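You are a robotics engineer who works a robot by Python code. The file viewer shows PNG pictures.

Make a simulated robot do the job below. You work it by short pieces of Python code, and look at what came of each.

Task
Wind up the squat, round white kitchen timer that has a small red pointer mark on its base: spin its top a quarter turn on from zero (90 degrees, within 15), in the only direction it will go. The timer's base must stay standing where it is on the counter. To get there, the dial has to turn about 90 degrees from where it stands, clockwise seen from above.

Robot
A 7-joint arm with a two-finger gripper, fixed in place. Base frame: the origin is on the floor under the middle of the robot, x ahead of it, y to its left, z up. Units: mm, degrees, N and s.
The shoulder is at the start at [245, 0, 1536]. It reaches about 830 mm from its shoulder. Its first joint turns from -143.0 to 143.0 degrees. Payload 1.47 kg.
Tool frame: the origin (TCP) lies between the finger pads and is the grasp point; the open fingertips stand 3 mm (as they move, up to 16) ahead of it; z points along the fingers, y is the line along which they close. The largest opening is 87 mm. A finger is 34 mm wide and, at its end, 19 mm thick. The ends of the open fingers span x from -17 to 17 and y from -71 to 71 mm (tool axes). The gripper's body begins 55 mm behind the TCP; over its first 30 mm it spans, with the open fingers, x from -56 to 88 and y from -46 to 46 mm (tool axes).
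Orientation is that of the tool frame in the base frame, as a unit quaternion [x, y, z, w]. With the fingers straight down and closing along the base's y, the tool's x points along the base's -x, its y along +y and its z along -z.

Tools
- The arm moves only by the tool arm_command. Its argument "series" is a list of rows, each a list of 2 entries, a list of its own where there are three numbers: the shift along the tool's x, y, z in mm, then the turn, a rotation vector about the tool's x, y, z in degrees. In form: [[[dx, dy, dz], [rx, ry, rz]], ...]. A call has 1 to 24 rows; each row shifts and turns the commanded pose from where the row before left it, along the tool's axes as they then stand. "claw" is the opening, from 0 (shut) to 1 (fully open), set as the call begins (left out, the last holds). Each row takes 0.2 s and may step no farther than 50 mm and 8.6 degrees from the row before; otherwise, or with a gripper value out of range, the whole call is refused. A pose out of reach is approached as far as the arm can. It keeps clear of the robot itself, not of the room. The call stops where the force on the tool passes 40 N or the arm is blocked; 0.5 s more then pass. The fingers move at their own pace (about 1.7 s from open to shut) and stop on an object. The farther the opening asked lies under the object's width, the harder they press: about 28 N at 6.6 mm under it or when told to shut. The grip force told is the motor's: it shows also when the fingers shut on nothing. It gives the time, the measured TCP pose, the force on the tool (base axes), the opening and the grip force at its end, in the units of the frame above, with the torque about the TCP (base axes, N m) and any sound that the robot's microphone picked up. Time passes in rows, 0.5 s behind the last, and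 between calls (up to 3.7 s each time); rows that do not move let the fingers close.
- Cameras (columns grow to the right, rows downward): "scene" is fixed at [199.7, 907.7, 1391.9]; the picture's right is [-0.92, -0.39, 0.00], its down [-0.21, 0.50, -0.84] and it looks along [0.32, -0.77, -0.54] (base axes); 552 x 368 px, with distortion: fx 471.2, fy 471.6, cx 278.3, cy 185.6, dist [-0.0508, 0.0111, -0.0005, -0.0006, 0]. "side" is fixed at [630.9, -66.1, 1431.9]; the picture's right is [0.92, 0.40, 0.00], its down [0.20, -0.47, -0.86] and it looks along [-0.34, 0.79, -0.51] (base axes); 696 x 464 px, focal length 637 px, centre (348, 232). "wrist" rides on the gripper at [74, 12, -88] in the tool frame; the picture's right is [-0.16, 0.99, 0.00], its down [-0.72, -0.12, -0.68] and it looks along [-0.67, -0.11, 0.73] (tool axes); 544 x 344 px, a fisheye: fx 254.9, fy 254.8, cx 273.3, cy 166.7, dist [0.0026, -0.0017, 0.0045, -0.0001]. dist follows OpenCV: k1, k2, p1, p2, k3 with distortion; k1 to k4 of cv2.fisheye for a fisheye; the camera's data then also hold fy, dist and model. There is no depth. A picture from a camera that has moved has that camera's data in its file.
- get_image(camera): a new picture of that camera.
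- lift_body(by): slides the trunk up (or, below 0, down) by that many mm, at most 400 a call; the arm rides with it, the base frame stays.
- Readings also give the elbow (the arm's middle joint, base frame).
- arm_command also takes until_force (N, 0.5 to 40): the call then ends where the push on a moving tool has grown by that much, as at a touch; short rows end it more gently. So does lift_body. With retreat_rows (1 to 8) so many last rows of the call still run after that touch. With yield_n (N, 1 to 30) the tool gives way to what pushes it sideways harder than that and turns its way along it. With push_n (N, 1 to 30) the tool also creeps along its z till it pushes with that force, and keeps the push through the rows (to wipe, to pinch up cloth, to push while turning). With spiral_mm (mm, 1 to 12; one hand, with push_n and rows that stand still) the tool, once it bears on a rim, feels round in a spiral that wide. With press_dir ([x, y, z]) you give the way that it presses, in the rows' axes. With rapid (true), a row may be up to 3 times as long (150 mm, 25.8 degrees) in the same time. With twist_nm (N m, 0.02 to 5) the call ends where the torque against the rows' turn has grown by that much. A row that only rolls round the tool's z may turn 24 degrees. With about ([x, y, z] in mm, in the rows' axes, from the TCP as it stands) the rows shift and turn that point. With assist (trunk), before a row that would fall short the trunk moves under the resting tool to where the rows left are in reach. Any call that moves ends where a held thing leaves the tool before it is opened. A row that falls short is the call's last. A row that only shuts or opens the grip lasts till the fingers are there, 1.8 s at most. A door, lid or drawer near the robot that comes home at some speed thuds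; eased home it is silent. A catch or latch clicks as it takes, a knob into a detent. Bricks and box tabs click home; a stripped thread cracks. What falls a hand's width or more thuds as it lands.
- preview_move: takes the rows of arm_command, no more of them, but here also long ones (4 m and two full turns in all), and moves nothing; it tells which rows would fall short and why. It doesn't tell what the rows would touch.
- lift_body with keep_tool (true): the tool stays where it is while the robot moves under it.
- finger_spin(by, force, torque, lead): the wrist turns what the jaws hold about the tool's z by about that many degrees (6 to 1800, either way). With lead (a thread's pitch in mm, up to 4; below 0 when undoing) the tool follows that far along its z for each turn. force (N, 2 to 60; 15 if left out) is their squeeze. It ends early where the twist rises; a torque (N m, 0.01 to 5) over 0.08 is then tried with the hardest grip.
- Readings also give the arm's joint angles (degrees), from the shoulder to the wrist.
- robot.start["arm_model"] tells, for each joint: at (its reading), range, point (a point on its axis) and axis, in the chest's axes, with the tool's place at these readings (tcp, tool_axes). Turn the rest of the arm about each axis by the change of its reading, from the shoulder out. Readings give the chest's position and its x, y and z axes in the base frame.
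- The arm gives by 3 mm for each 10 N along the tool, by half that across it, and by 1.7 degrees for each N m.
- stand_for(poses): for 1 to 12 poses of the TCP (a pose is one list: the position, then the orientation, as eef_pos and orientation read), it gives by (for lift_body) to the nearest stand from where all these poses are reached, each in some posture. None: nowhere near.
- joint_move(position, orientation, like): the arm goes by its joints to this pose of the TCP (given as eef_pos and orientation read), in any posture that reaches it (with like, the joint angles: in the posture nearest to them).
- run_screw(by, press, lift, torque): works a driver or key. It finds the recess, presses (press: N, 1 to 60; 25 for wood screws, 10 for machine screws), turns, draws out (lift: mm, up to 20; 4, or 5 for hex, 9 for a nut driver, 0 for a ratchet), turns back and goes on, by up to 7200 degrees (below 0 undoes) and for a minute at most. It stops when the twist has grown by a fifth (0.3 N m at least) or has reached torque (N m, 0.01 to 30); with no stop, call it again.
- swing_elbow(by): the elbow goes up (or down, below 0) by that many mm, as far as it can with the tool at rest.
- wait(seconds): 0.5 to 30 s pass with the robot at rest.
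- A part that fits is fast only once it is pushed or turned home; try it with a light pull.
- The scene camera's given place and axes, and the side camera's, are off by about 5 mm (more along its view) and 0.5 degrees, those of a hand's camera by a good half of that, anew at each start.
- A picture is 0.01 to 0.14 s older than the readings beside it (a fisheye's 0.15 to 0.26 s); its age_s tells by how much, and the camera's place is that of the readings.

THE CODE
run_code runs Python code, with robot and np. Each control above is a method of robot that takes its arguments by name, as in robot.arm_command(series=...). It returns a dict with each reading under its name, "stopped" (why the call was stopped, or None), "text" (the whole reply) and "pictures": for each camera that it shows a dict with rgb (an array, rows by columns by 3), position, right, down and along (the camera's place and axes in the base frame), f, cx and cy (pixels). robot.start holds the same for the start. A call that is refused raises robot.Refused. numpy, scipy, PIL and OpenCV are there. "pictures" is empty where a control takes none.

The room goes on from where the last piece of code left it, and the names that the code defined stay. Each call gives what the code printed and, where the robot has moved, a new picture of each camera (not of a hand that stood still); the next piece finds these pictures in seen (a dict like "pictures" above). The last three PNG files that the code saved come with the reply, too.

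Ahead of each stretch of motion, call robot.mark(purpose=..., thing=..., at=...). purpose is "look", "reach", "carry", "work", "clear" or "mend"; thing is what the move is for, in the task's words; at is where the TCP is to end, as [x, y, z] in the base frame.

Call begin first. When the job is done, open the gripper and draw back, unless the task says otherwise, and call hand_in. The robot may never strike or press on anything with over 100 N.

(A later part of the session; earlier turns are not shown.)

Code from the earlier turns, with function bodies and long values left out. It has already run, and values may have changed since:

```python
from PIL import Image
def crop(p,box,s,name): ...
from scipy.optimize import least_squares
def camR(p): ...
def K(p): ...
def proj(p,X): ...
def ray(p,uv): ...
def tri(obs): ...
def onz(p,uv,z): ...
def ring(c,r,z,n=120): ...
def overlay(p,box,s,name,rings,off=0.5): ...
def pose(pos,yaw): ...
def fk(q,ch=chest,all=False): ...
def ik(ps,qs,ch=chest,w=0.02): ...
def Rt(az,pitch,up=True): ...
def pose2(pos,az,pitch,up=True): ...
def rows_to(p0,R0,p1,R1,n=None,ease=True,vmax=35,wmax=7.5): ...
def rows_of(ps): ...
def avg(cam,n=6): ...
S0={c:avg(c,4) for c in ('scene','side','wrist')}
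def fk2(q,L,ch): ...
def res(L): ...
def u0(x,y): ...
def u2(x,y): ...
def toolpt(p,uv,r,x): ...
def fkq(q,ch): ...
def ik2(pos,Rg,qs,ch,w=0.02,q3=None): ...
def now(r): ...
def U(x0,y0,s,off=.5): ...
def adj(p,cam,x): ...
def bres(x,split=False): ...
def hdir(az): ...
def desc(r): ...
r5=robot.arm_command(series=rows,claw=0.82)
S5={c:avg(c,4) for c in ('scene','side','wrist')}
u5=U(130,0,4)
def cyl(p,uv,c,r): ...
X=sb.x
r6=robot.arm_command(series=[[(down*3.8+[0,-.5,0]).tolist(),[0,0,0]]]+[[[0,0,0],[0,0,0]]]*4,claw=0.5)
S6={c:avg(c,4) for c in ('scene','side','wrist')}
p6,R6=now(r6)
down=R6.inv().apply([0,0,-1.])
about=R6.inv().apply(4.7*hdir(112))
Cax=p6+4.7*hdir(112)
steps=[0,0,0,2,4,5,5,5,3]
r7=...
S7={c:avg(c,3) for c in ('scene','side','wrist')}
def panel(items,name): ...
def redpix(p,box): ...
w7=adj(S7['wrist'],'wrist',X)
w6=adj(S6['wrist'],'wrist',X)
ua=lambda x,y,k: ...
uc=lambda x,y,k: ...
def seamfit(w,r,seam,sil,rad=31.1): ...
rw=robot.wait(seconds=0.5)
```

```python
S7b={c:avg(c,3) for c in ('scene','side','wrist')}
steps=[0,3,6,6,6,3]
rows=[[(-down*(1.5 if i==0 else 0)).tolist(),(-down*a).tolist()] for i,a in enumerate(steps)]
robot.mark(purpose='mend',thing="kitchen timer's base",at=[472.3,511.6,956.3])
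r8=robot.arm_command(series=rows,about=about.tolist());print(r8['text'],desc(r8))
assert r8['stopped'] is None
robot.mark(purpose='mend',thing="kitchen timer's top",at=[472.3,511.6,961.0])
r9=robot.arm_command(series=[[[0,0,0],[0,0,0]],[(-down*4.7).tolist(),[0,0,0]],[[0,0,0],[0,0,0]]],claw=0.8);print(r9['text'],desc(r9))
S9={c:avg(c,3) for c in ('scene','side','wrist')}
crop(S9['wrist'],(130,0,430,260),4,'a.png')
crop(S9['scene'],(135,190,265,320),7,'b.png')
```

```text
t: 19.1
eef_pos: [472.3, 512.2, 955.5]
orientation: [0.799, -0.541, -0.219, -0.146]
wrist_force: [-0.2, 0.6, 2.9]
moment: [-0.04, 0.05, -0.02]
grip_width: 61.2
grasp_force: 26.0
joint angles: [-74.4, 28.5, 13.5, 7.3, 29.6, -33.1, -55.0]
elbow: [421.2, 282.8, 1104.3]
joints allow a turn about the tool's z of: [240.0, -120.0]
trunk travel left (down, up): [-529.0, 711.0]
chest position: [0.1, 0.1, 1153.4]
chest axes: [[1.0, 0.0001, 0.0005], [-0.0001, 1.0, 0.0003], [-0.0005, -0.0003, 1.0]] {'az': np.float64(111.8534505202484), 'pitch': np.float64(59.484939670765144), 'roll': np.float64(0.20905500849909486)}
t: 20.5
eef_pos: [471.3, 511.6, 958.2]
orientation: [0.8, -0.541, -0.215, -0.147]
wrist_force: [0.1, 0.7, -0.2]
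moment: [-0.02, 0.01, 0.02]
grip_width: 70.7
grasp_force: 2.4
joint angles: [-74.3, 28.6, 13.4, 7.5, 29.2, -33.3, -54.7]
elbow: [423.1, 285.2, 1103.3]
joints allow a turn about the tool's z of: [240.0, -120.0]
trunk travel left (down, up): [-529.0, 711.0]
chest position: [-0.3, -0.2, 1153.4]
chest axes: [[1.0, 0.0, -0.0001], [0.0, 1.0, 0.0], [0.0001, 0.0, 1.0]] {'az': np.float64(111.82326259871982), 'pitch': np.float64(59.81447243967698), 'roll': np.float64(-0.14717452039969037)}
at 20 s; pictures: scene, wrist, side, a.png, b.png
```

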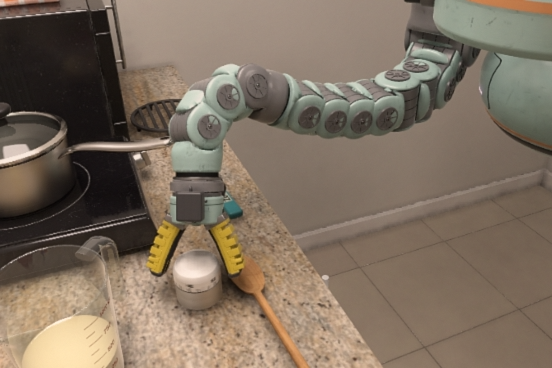

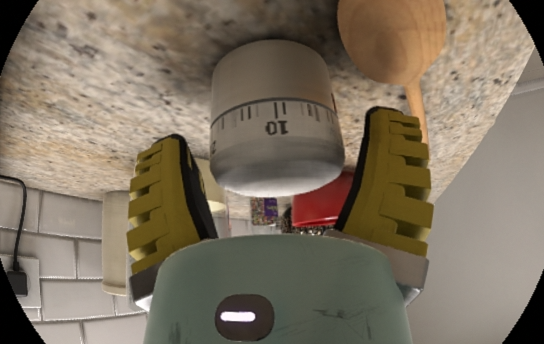

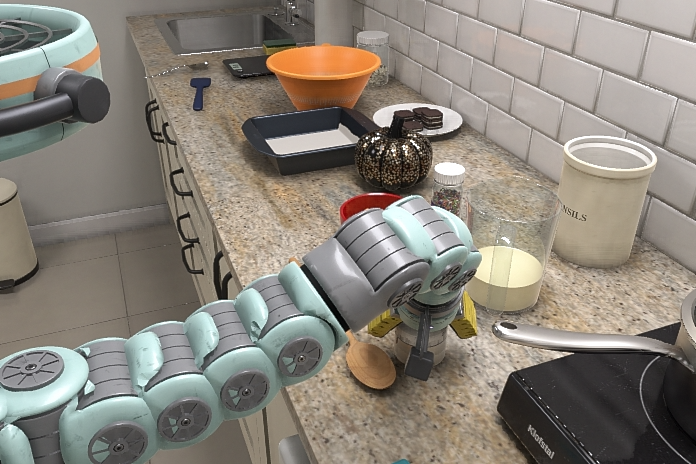

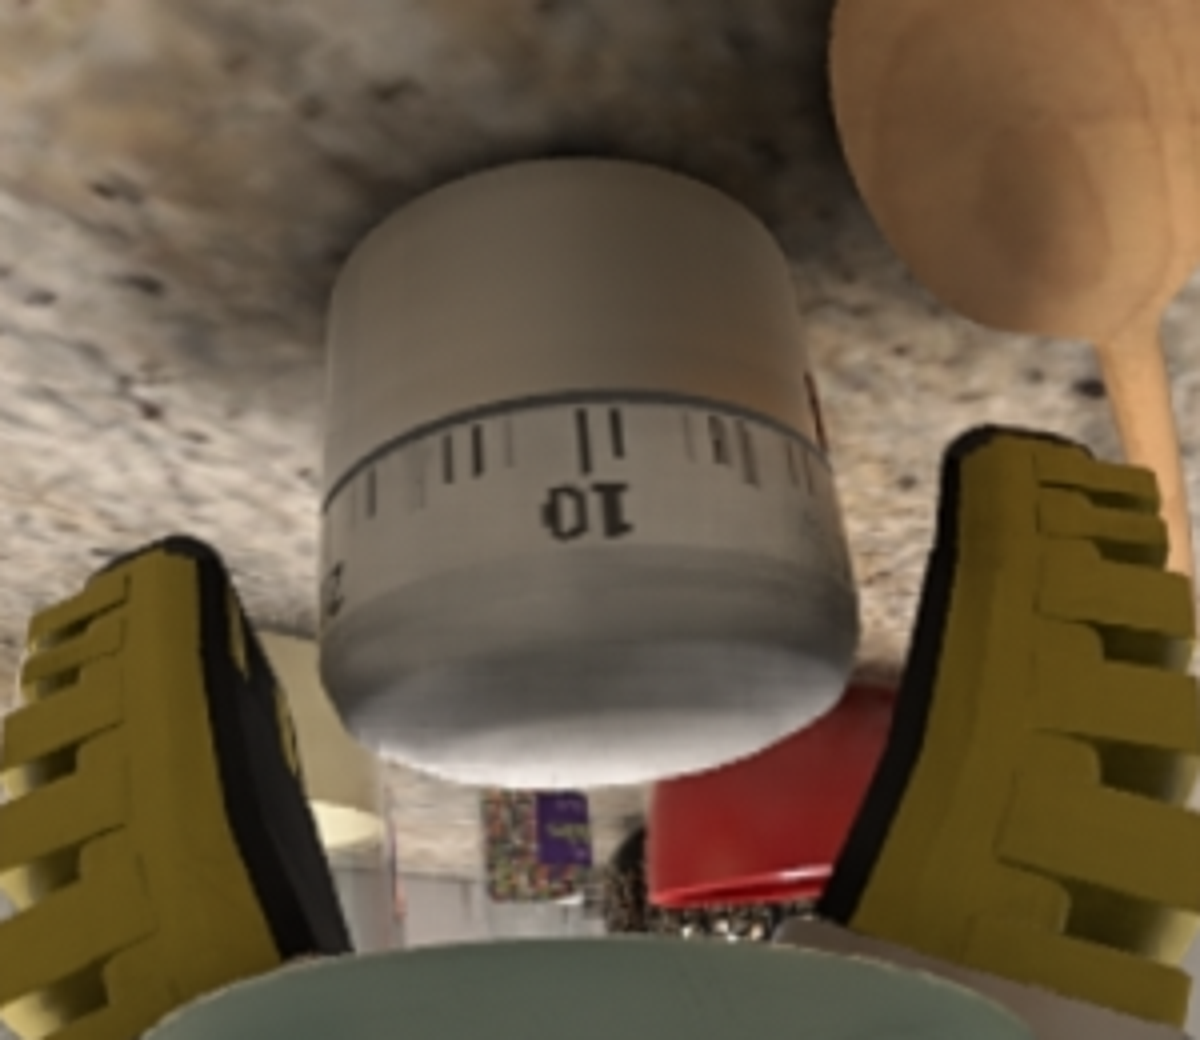

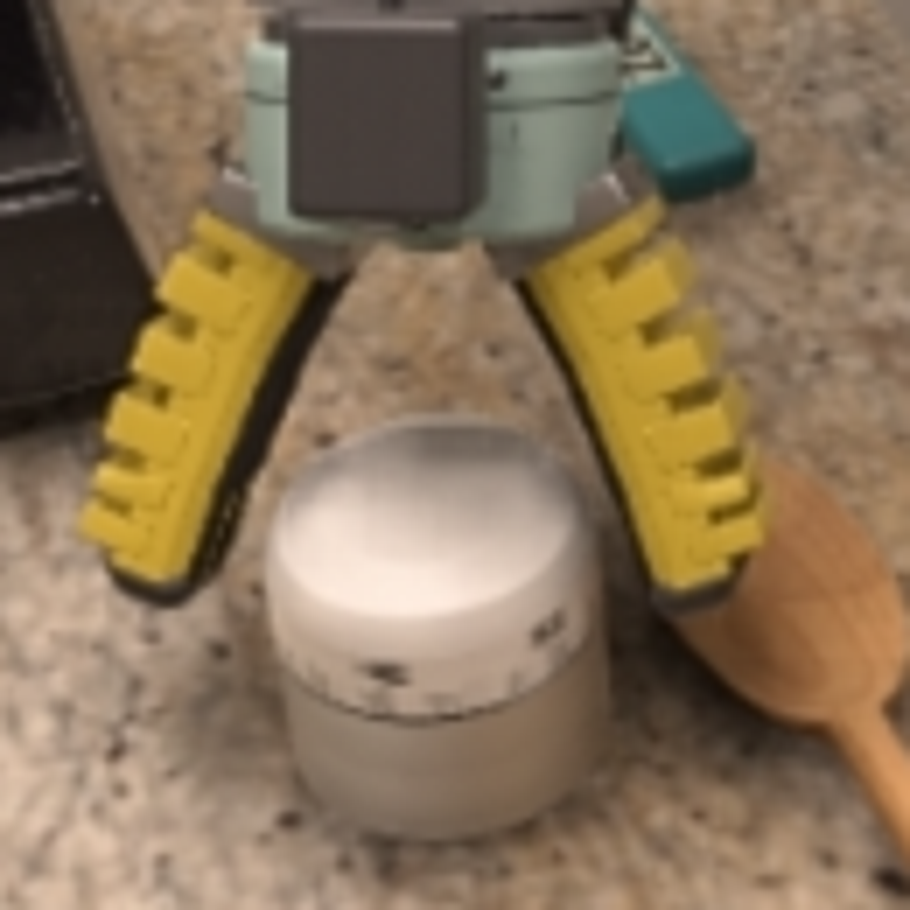

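```python
w9=adj(S9['wrist'],'wrist',X)
print(seamfit(w9,r9,[u5(*a) for a in [(330,500),(380,455),(470,413),(600,393),(700,402),(780,428),(825,455)]],[u5(324,420),u5(320,620),u5(802,300),u5(851,560)]))
print('S5',seamfit(adj(S5['wrist'],'wrist',X),r5,[u5(*a) for a in [(335,472),(380,425),(470,380),(600,357),(700,365),(780,393),(822,420)]],[u5(329,420),u5(326,600),u5(802,300),u5(848,520)]))
panel([(S['wrist'],(305,75,360,165),9) for S in (S5,S7b,S9)],'a.png')
for r in (r5,r6,r7,rw,r8,r9):
    print(r['eef_pos'],fkq(np.array(r['joint angles']),np.array(r['chest position']))[0])
```

```text
(array([471.8 , 516.91, 944.75]), array([  0.5 ,   5.31, -13.45]), np.float64(0.6107897758321101))
S5 (array([471.22, 514.07, 939.24]), array([ -0.08,   2.67, -20.56]), np.float64(0.41160317390539447))
[471.3, 511.4, 959.8] [472.73 510.73 958.65]
[472.3, 511.6, 956.7] [472.75 511.32 956.33]
[471.8, 511.4, 956.2] [471.72 510.79 953.43]
[472.4, 511.6, 955.0] [471.72 510.69 953.53]
[472.3, 512.2, 955.5] [472.76 512.45 955.1 ]
[471.3, 511.6, 958.2] [473.22 512.28 959.99]
at 20 s; pictures: a.png
```

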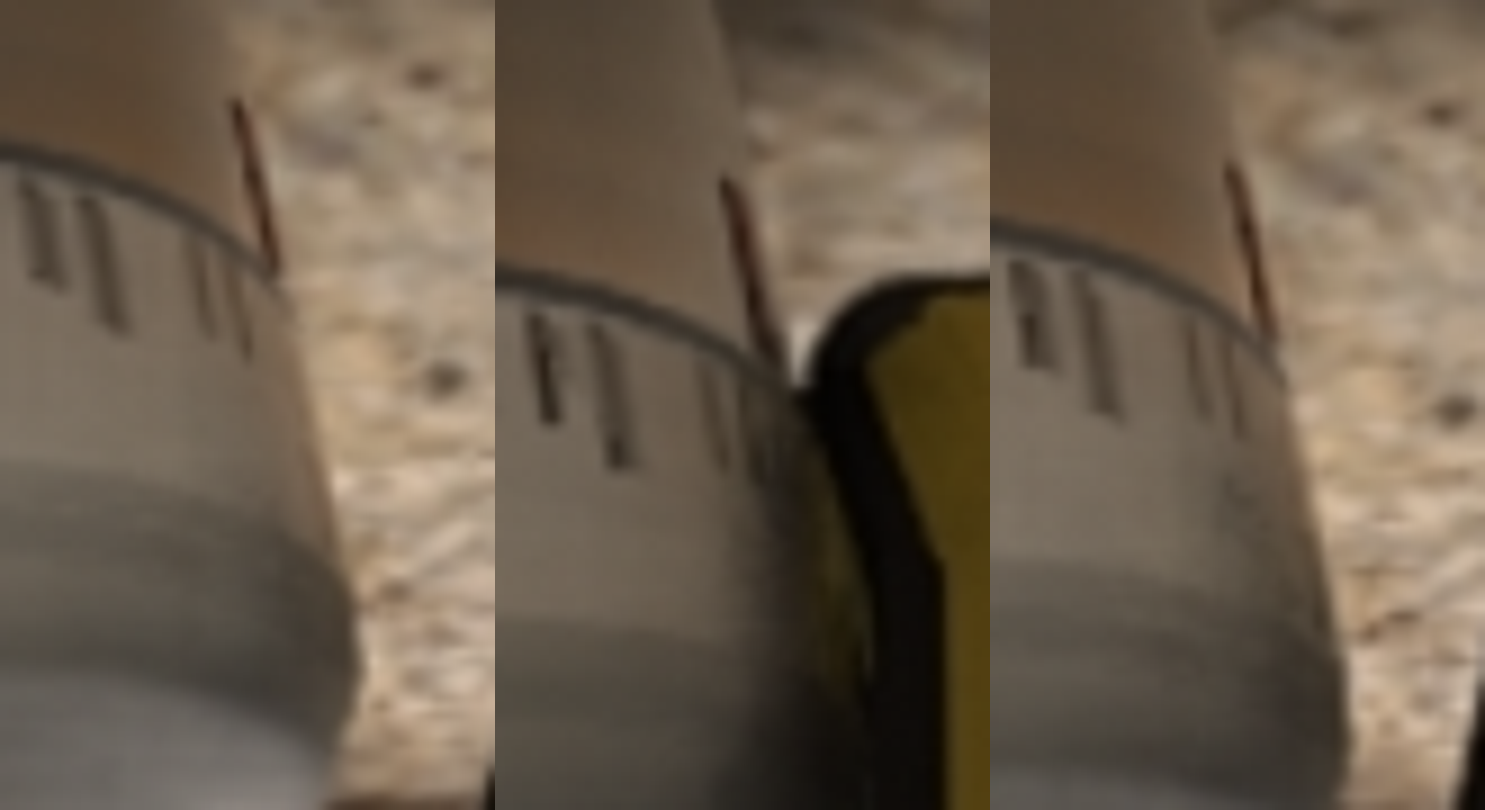

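```python
robot.mark(purpose='mend',thing="kitchen timer's top",at=[472.3,511.8,961.0])
Z=[[0,0,0],[0,0,0]]
r10=robot.arm_command(series=[[(-down*2.0).tolist(),[0,0,0]]]+[Z]*3,claw=0.5);print(r10['text'])
assert r10['stopped'] is None and 56<r10['grip_width']<64
robot.mark(purpose='work',thing="kitchen timer's top",at=[467.0,514.5,960.0])
steps=[0,0,0,0,0,2,3,4,4,4,3]
r11=robot.arm_command(series=[[[0,0,0],(down*a).tolist()] for a in steps],about=about.tolist(),push_n=14,press_dir=down.tolist())
print(r11['text'],desc(r11))
S11={c:avg(c,2) for c in ('scene','side','wrist')}
crop(S11['wrist'],(130,0,430,260),4,'a.png')
crop(S11['scene'],(135,190,265,320),7,'b.png')
panel([(S['side'],(380,305,470,380),8) for S in (S0,S11)],'c.png')
```

```text
t: 21.4
eef_pos: [472.5, 511.1, 961.1]
orientation: [0.8, -0.541, -0.215, -0.147]
wrist_force: [-0.2, -1.1, 0.5]
mean force: [0.09, -0.06, 0.31]
moment: [0.05, -0.02, -0.01]
grip_width: 55.8
grasp_force: 24.5
joint angles: [-74.3, 28.7, 13.4, 7.4, 29.1, -33.4, -54.7]
elbow: [423.0, 282.1, 1105.7]
joints allow a turn about the tool's z of: [240.0, -120.0]
trunk travel left (down, up): [-529.0, 711.0]
chest position: [-0.2, -0.3, 1153.5]
chest axes: [[1.0, 0.0, 0.0], [0.0, 1.0, -0.0001], [0.0, 0.0001, 1.0]]
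Traceback (most recent call last):
  File "code29", line 5, in <module>
    assert r10['stopped'] is None and 56<r10['grip_width']<64
           ^^^^^^^^^^^^^^^^^^^^^^^^^^^^^^^^^^^^^^^^^^^^^^^^^^
AssertionError
at 21 s; pictures: scene, wrist, side
```

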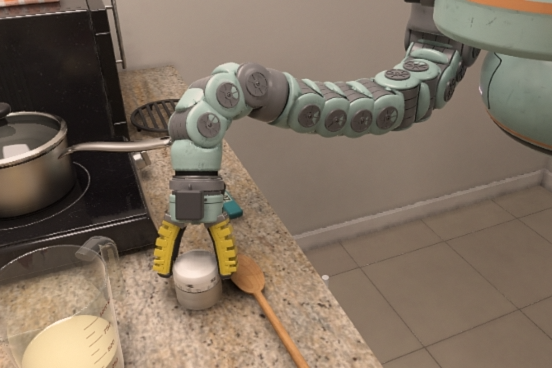

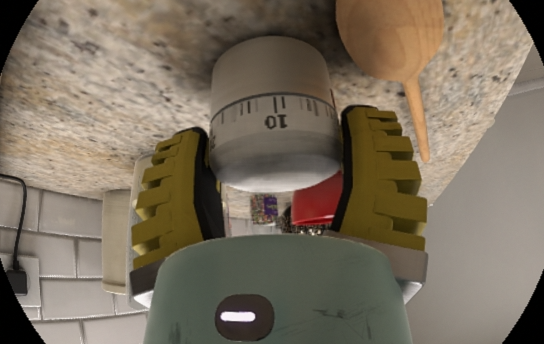

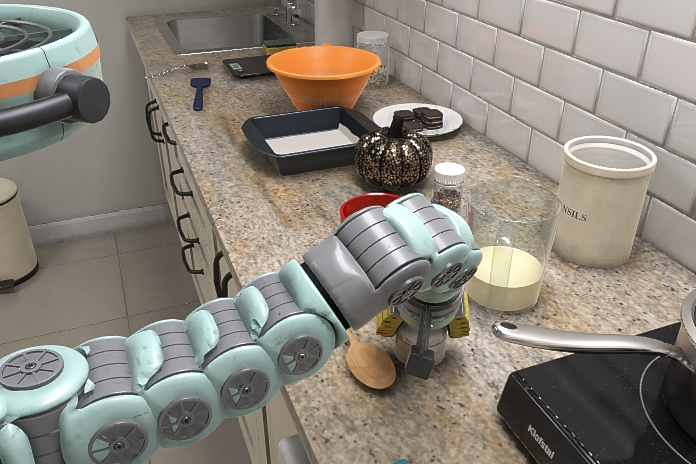

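```python
S10={c:avg(c,2) for c in ('scene','side','wrist')}
crop(S10['wrist'],(130,0,430,260),4,'a.png')
crop(S10['scene'],(135,190,265,320),7,'b.png')
```

```text
at 21 s; pictures: a.png, b.png
```

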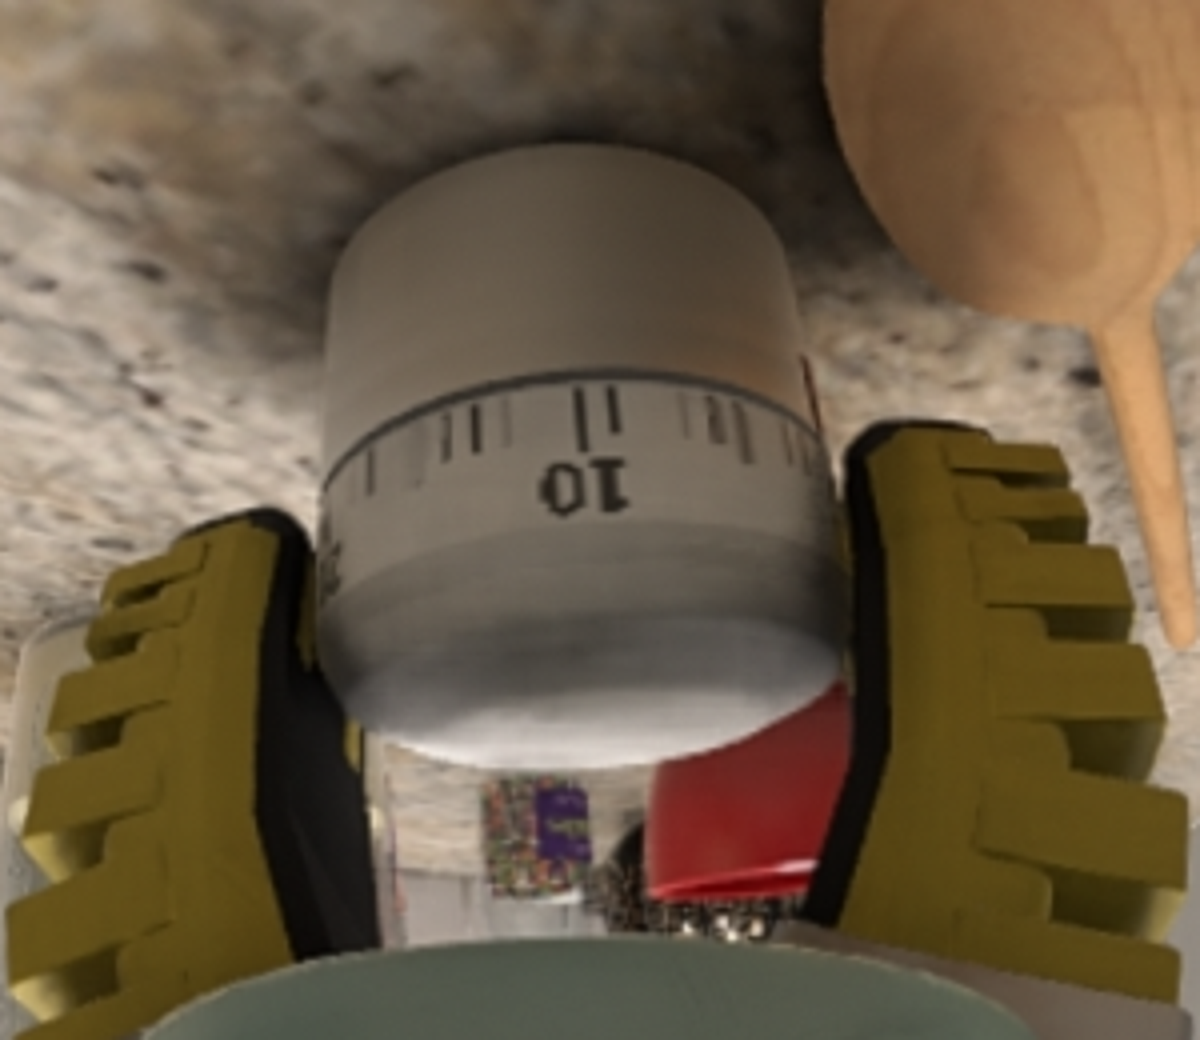

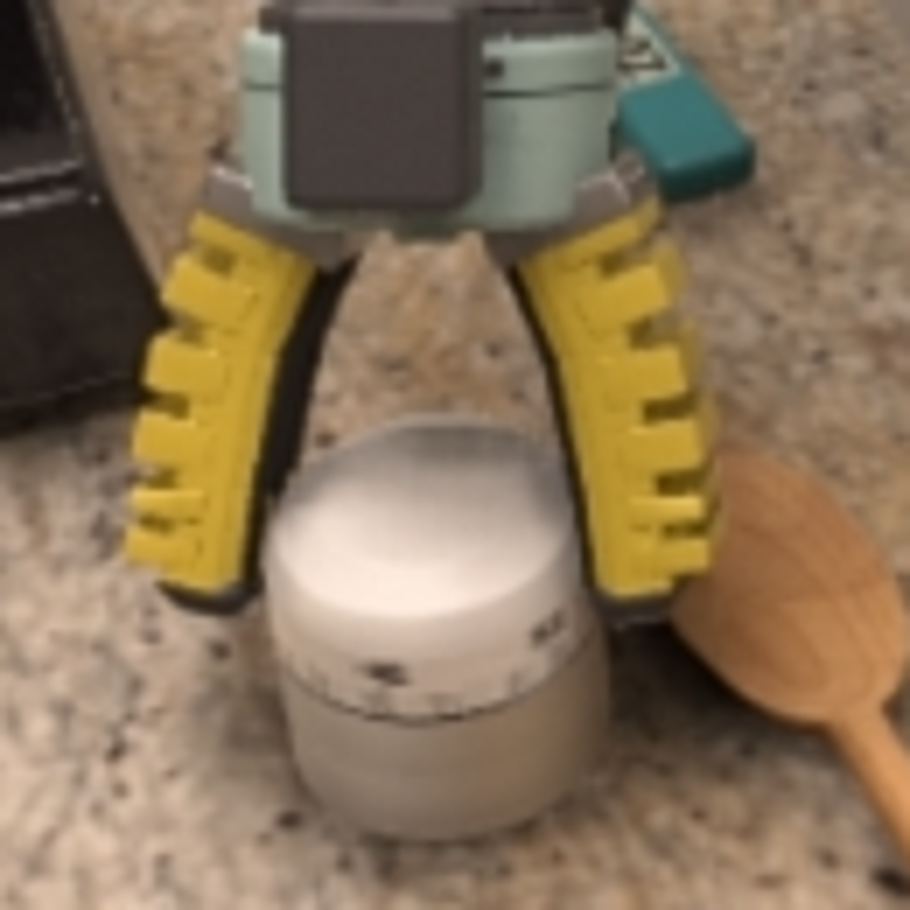

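```python
robot.mark(purpose='work',thing="kitchen timer's top",at=[467.0,514.5,960.0])
steps=[0,0,0,0,0,2,3,4,4,4,3]
r11=robot.arm_command(series=[[[0,0,0],(down*a).tolist()] for a in steps],about=about.tolist(),push_n=13,press_dir=down.tolist())
print(r11['text'],desc(r11))
S11={c:avg(c,2) for c in ('scene','side','wrist')}
crop(S11['wrist'],(130,0,430,260),4,'a.png')
crop(S11['scene'],(135,190,265,320),7,'b.png')
panel([(S['side'],(380,305,470,380),8) for S in (S0,S11)],'c.png')
```

```text
t: 24.0
eef_pos: [471.9, 512.4, 959.4]
orientation: [0.696, -0.667, -0.19, -0.185]
wrist_force: [-2.1, -1.2, 12.4]
moment: [0.03, 0.02, 0.04]
grip_width: 58.0
grasp_force: 27.4
joint angles: [-83.5, 24.8, 19.0, 12.6, 30.8, -33.8, -30.4]
elbow: [399.4, 276.1, 1076.7]
joints allow a turn about the tool's z of: [220.0, -140.0]
trunk travel left (down, up): [-529.0, 711.0]
chest position: [0.7, 0.2, 1153.6]
chest axes: [[1.0, 0.0, 0.0009], [0.0, 1.0, 0.001], [-0.0009, -0.001, 1.0]] {'az': np.float64(92.37373645076445), 'pitch': np.float64(59.23784681798602), 'roll': np.float64(-0.23270760618687192)}
at 24 s; pictures: scene, wrist, side, a.png, b.png, c.png
```

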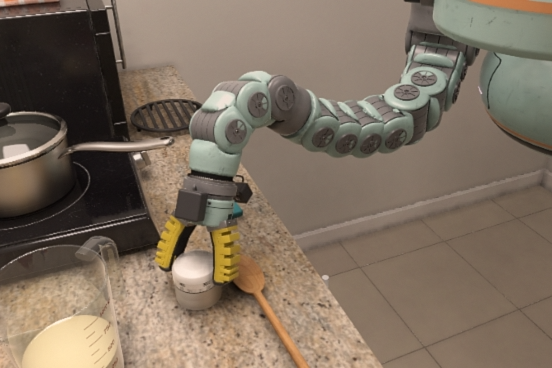

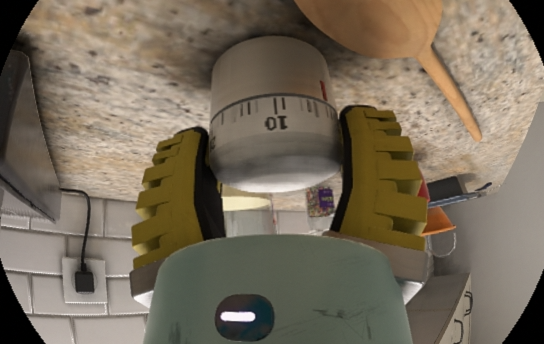

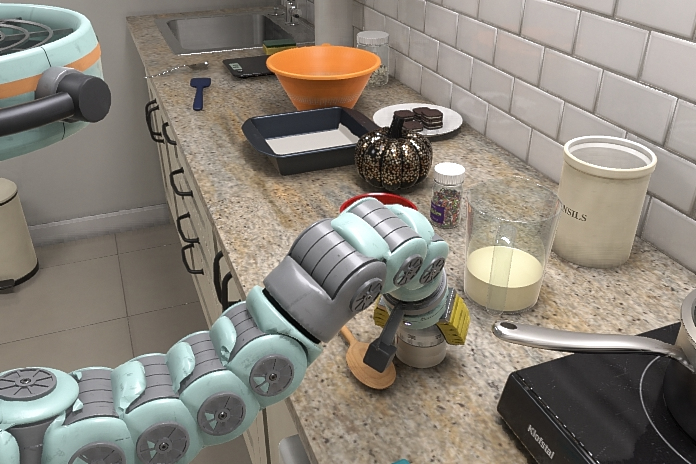

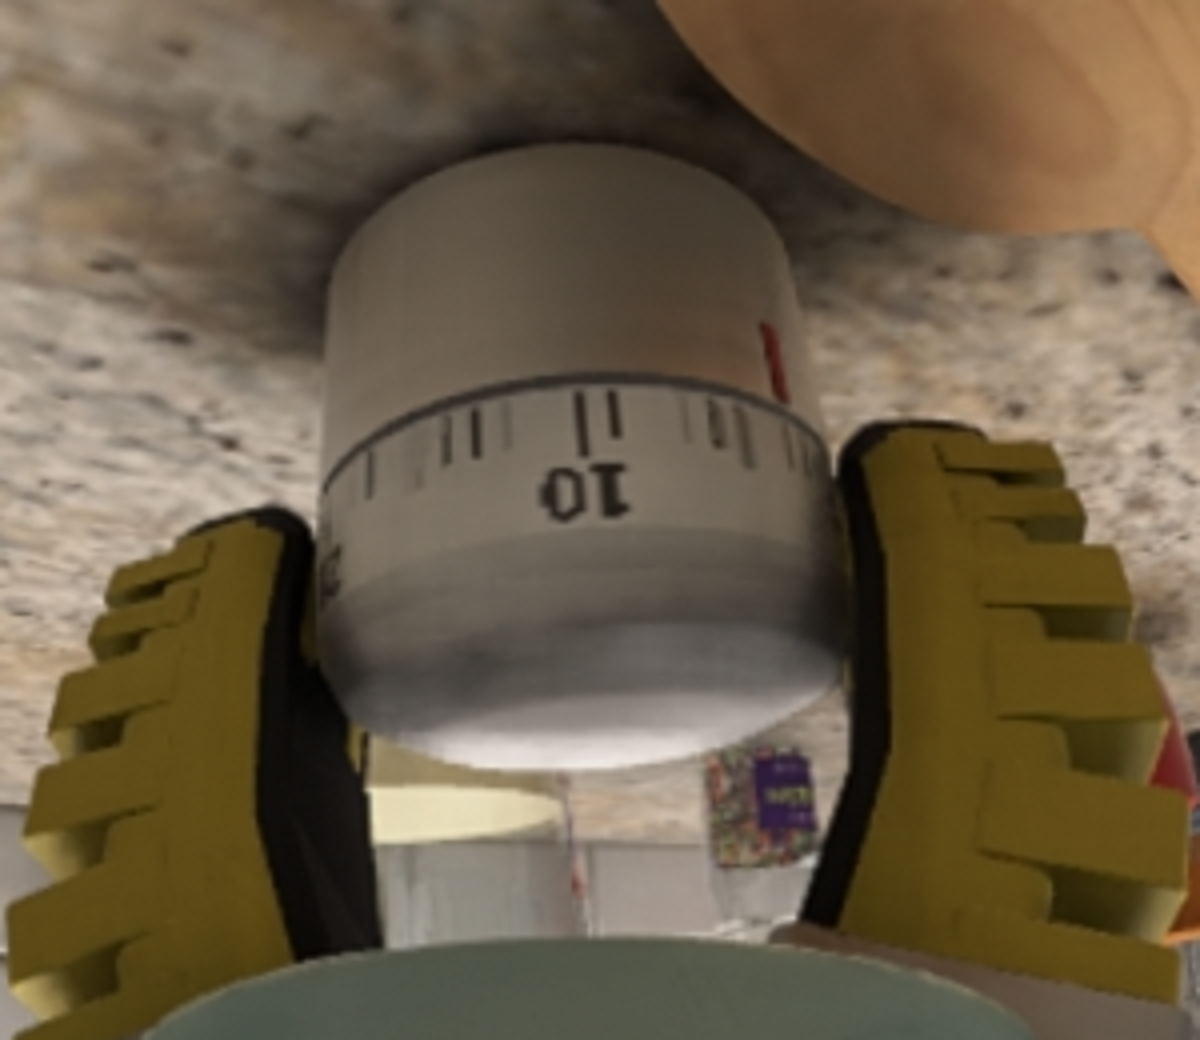

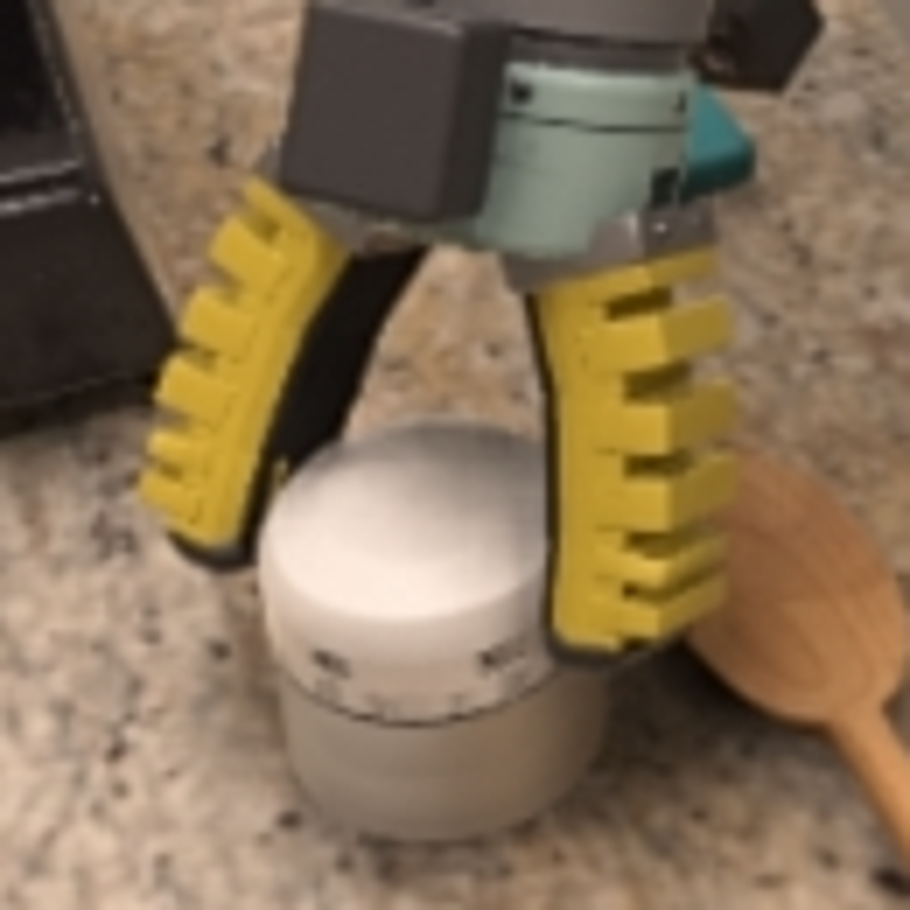

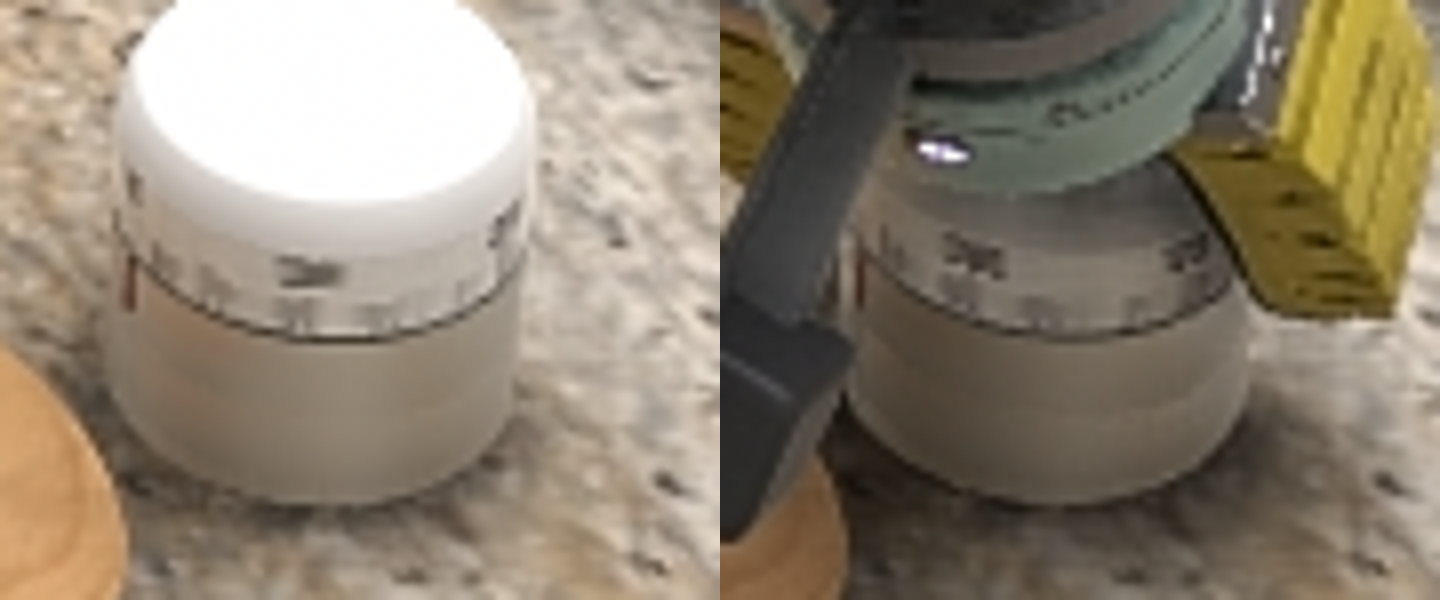

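```python
steps=[2,4]+[5]*12+[3,2]
print(sum(steps))
robot.mark(purpose='work',thing="kitchen timer's top",at=[467.0,514.5,959.5])
r12=robot.arm_command(series=[[[0,0,0],(down*a).tolist()] for a in steps],about=about.tolist(),push_n=13,press_dir=down.tolist())
print(r12['text'],desc(r12))
S12={c:avg(c,2) for c in ('scene','side','wrist')}
crop(S12['wrist'],(130,0,430,260),4,'a.png')
panel([(S['side'],(380,305,470,380),8) for S in (S0,S12)],'c.png')
```

```text
71
t: 27.7
eef_pos: [469.1, 514.2, 959.3]
orientation: [-0.175, 0.948, 0.048, 0.262]
wrist_force: [1.3, -4.1, 12.7]
moment: [-0.04, -0.04, -0.03]
grip_width: 58.0
grasp_force: 27.5
joint angles: [-99.1, 30.1, 14.9, 5.0, -22.7, -29.5, 44.5]
elbow: [296.3, 329.2, 1114.7]
joints allow a turn about the tool's z of: [120.0, -230.0]
trunk travel left (down, up): [-529.0, 711.0]
chest position: [1.1, 0.1, 1153.5]
chest axes: [[1.0, 0.0, 0.0015], [0.0, 1.0, 0.0008], [-0.0015, -0.0008, 1.0]] {'az': np.float64(20.90706782353321), 'pitch': np.float64(59.108746927174124), 'roll': np.float64(-0.03963770294197488)}
at 28 s; pictures: scene, wrist, side, a.png, c.png
```

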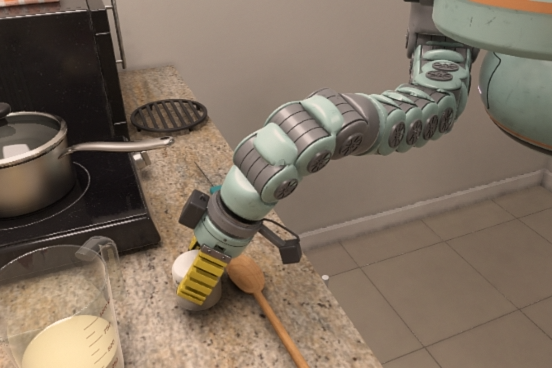

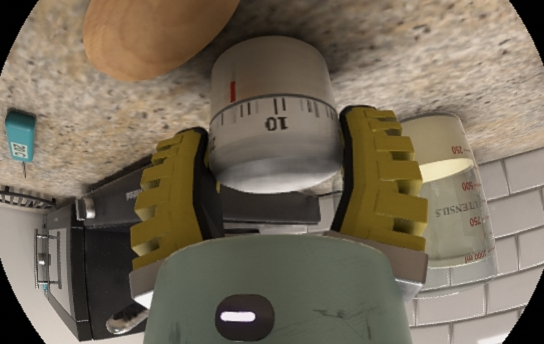

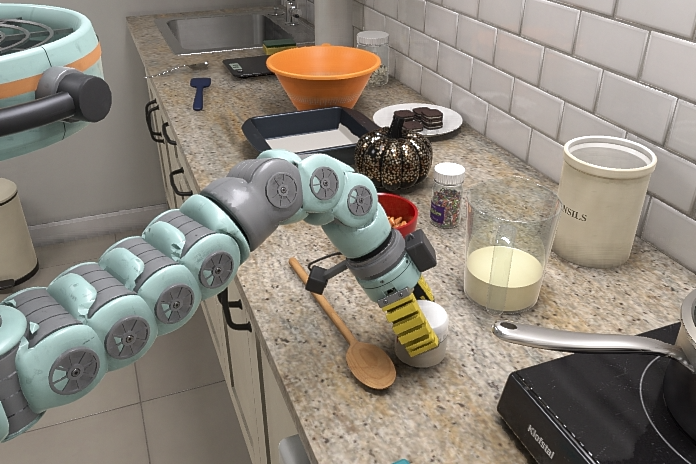

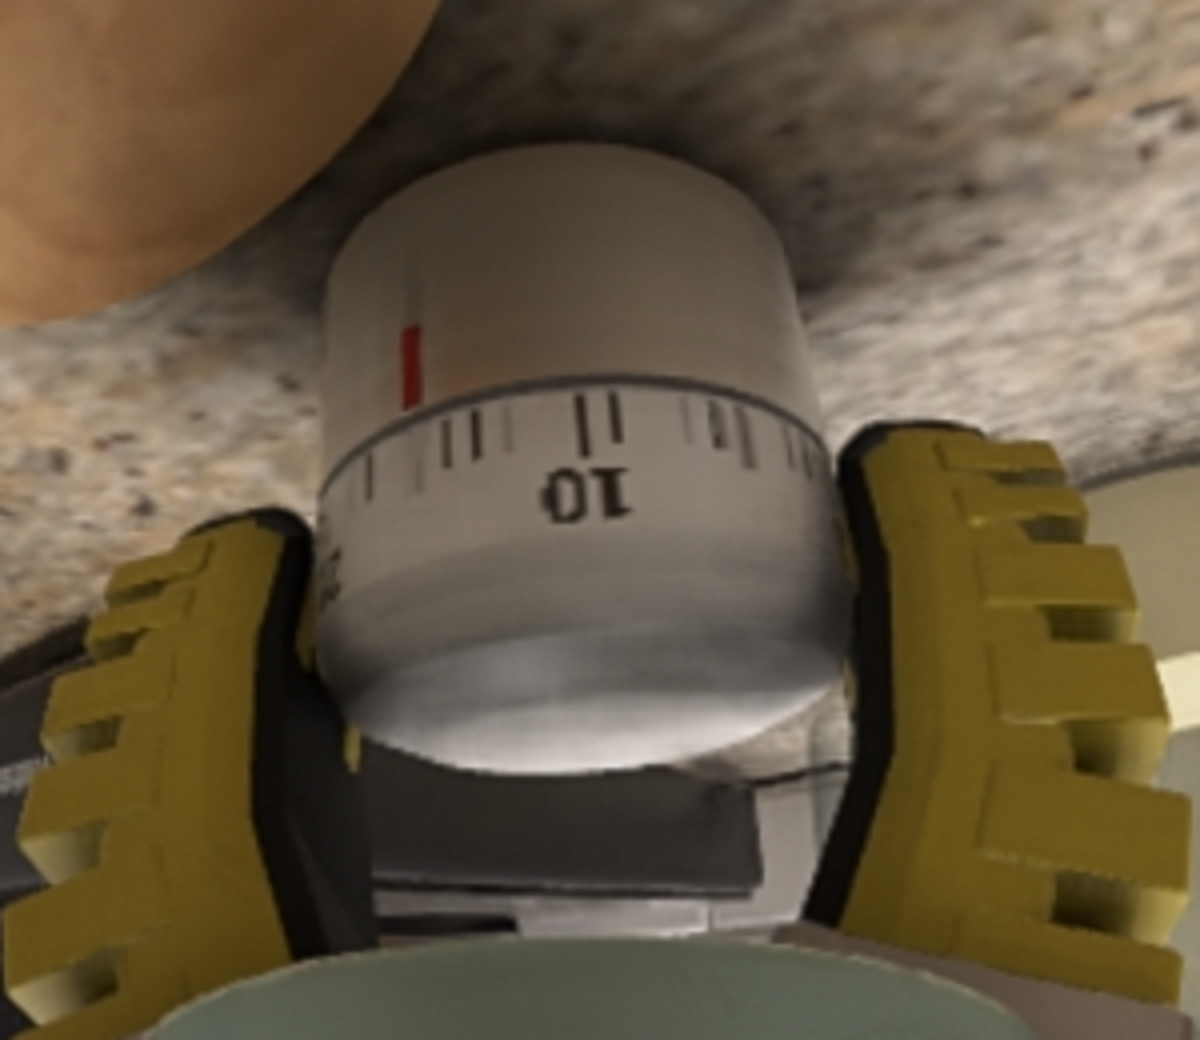

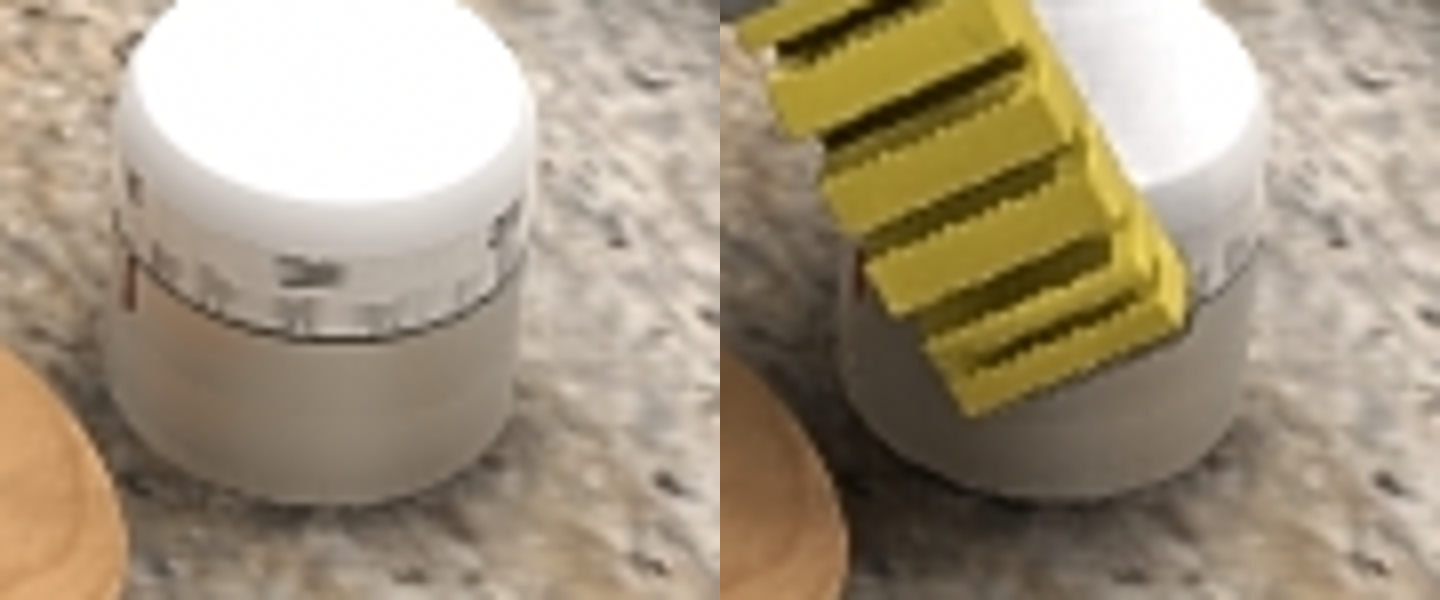

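```python
rows=[[(-down*3.5).tolist(),[0,0,0]]]+[Z]*4+[[[0,0,-d],[0,0,0]] for d in (6,14,22,26,22,14,6)]
pv=robot.preview_move(series=rows)['text'];print(pv)
assert 'every row' in pv
p,Rr=now(r12)
robot.mark(purpose='clear',thing='kitchen timer',at=(p+Rr.apply([0,0,-110])).tolist())
r13=robot.arm_command(series=rows,claw=1.0);print(r13['text'])
r14=robot.wait(seconds=1.0)
S14={c:avg(c,4) for c in ('scene','side','wrist')}
crop(S14['wrist'],(215,10,325,120),9,'a.png')
panel([(S['side'],(380,295,470,380),8) for S in (S0,S14)],'b.png')
panel([(S['scene'],(160,235,250,320),8) for S in (S0,S14)],'c.png')
```

```text
every row is in reach
t: 30.6
eef_pos: [414.2, 493.3, 1050.4]
orientation: [-0.174, 0.949, 0.047, 0.259]
wrist_force: [0.0, 0.2, 0.4]
moment: [-0.01, 0.01, 0.02]
grip_width: 86.7
grasp_force: 0.1
joint angles: [-105.5, 31.0, 14.7, 10.3, -28.3, -37.5, 39.0]
elbow: [257.4, 324.0, 1155.3]
joints allow a turn about the tool's z of: [50.0, -210.0]
trunk travel left (down, up): [-529.0, 711.0]
chest position: [1.2, -0.1, 1157.4]
chest axes: [[1.0, 0.0, 0.0], [0.0, 1.0, 0.0], [0.0, 0.0, 1.0]]
at 32 s; pictures: scene, wrist, side, a.png, b.png, c.png
```

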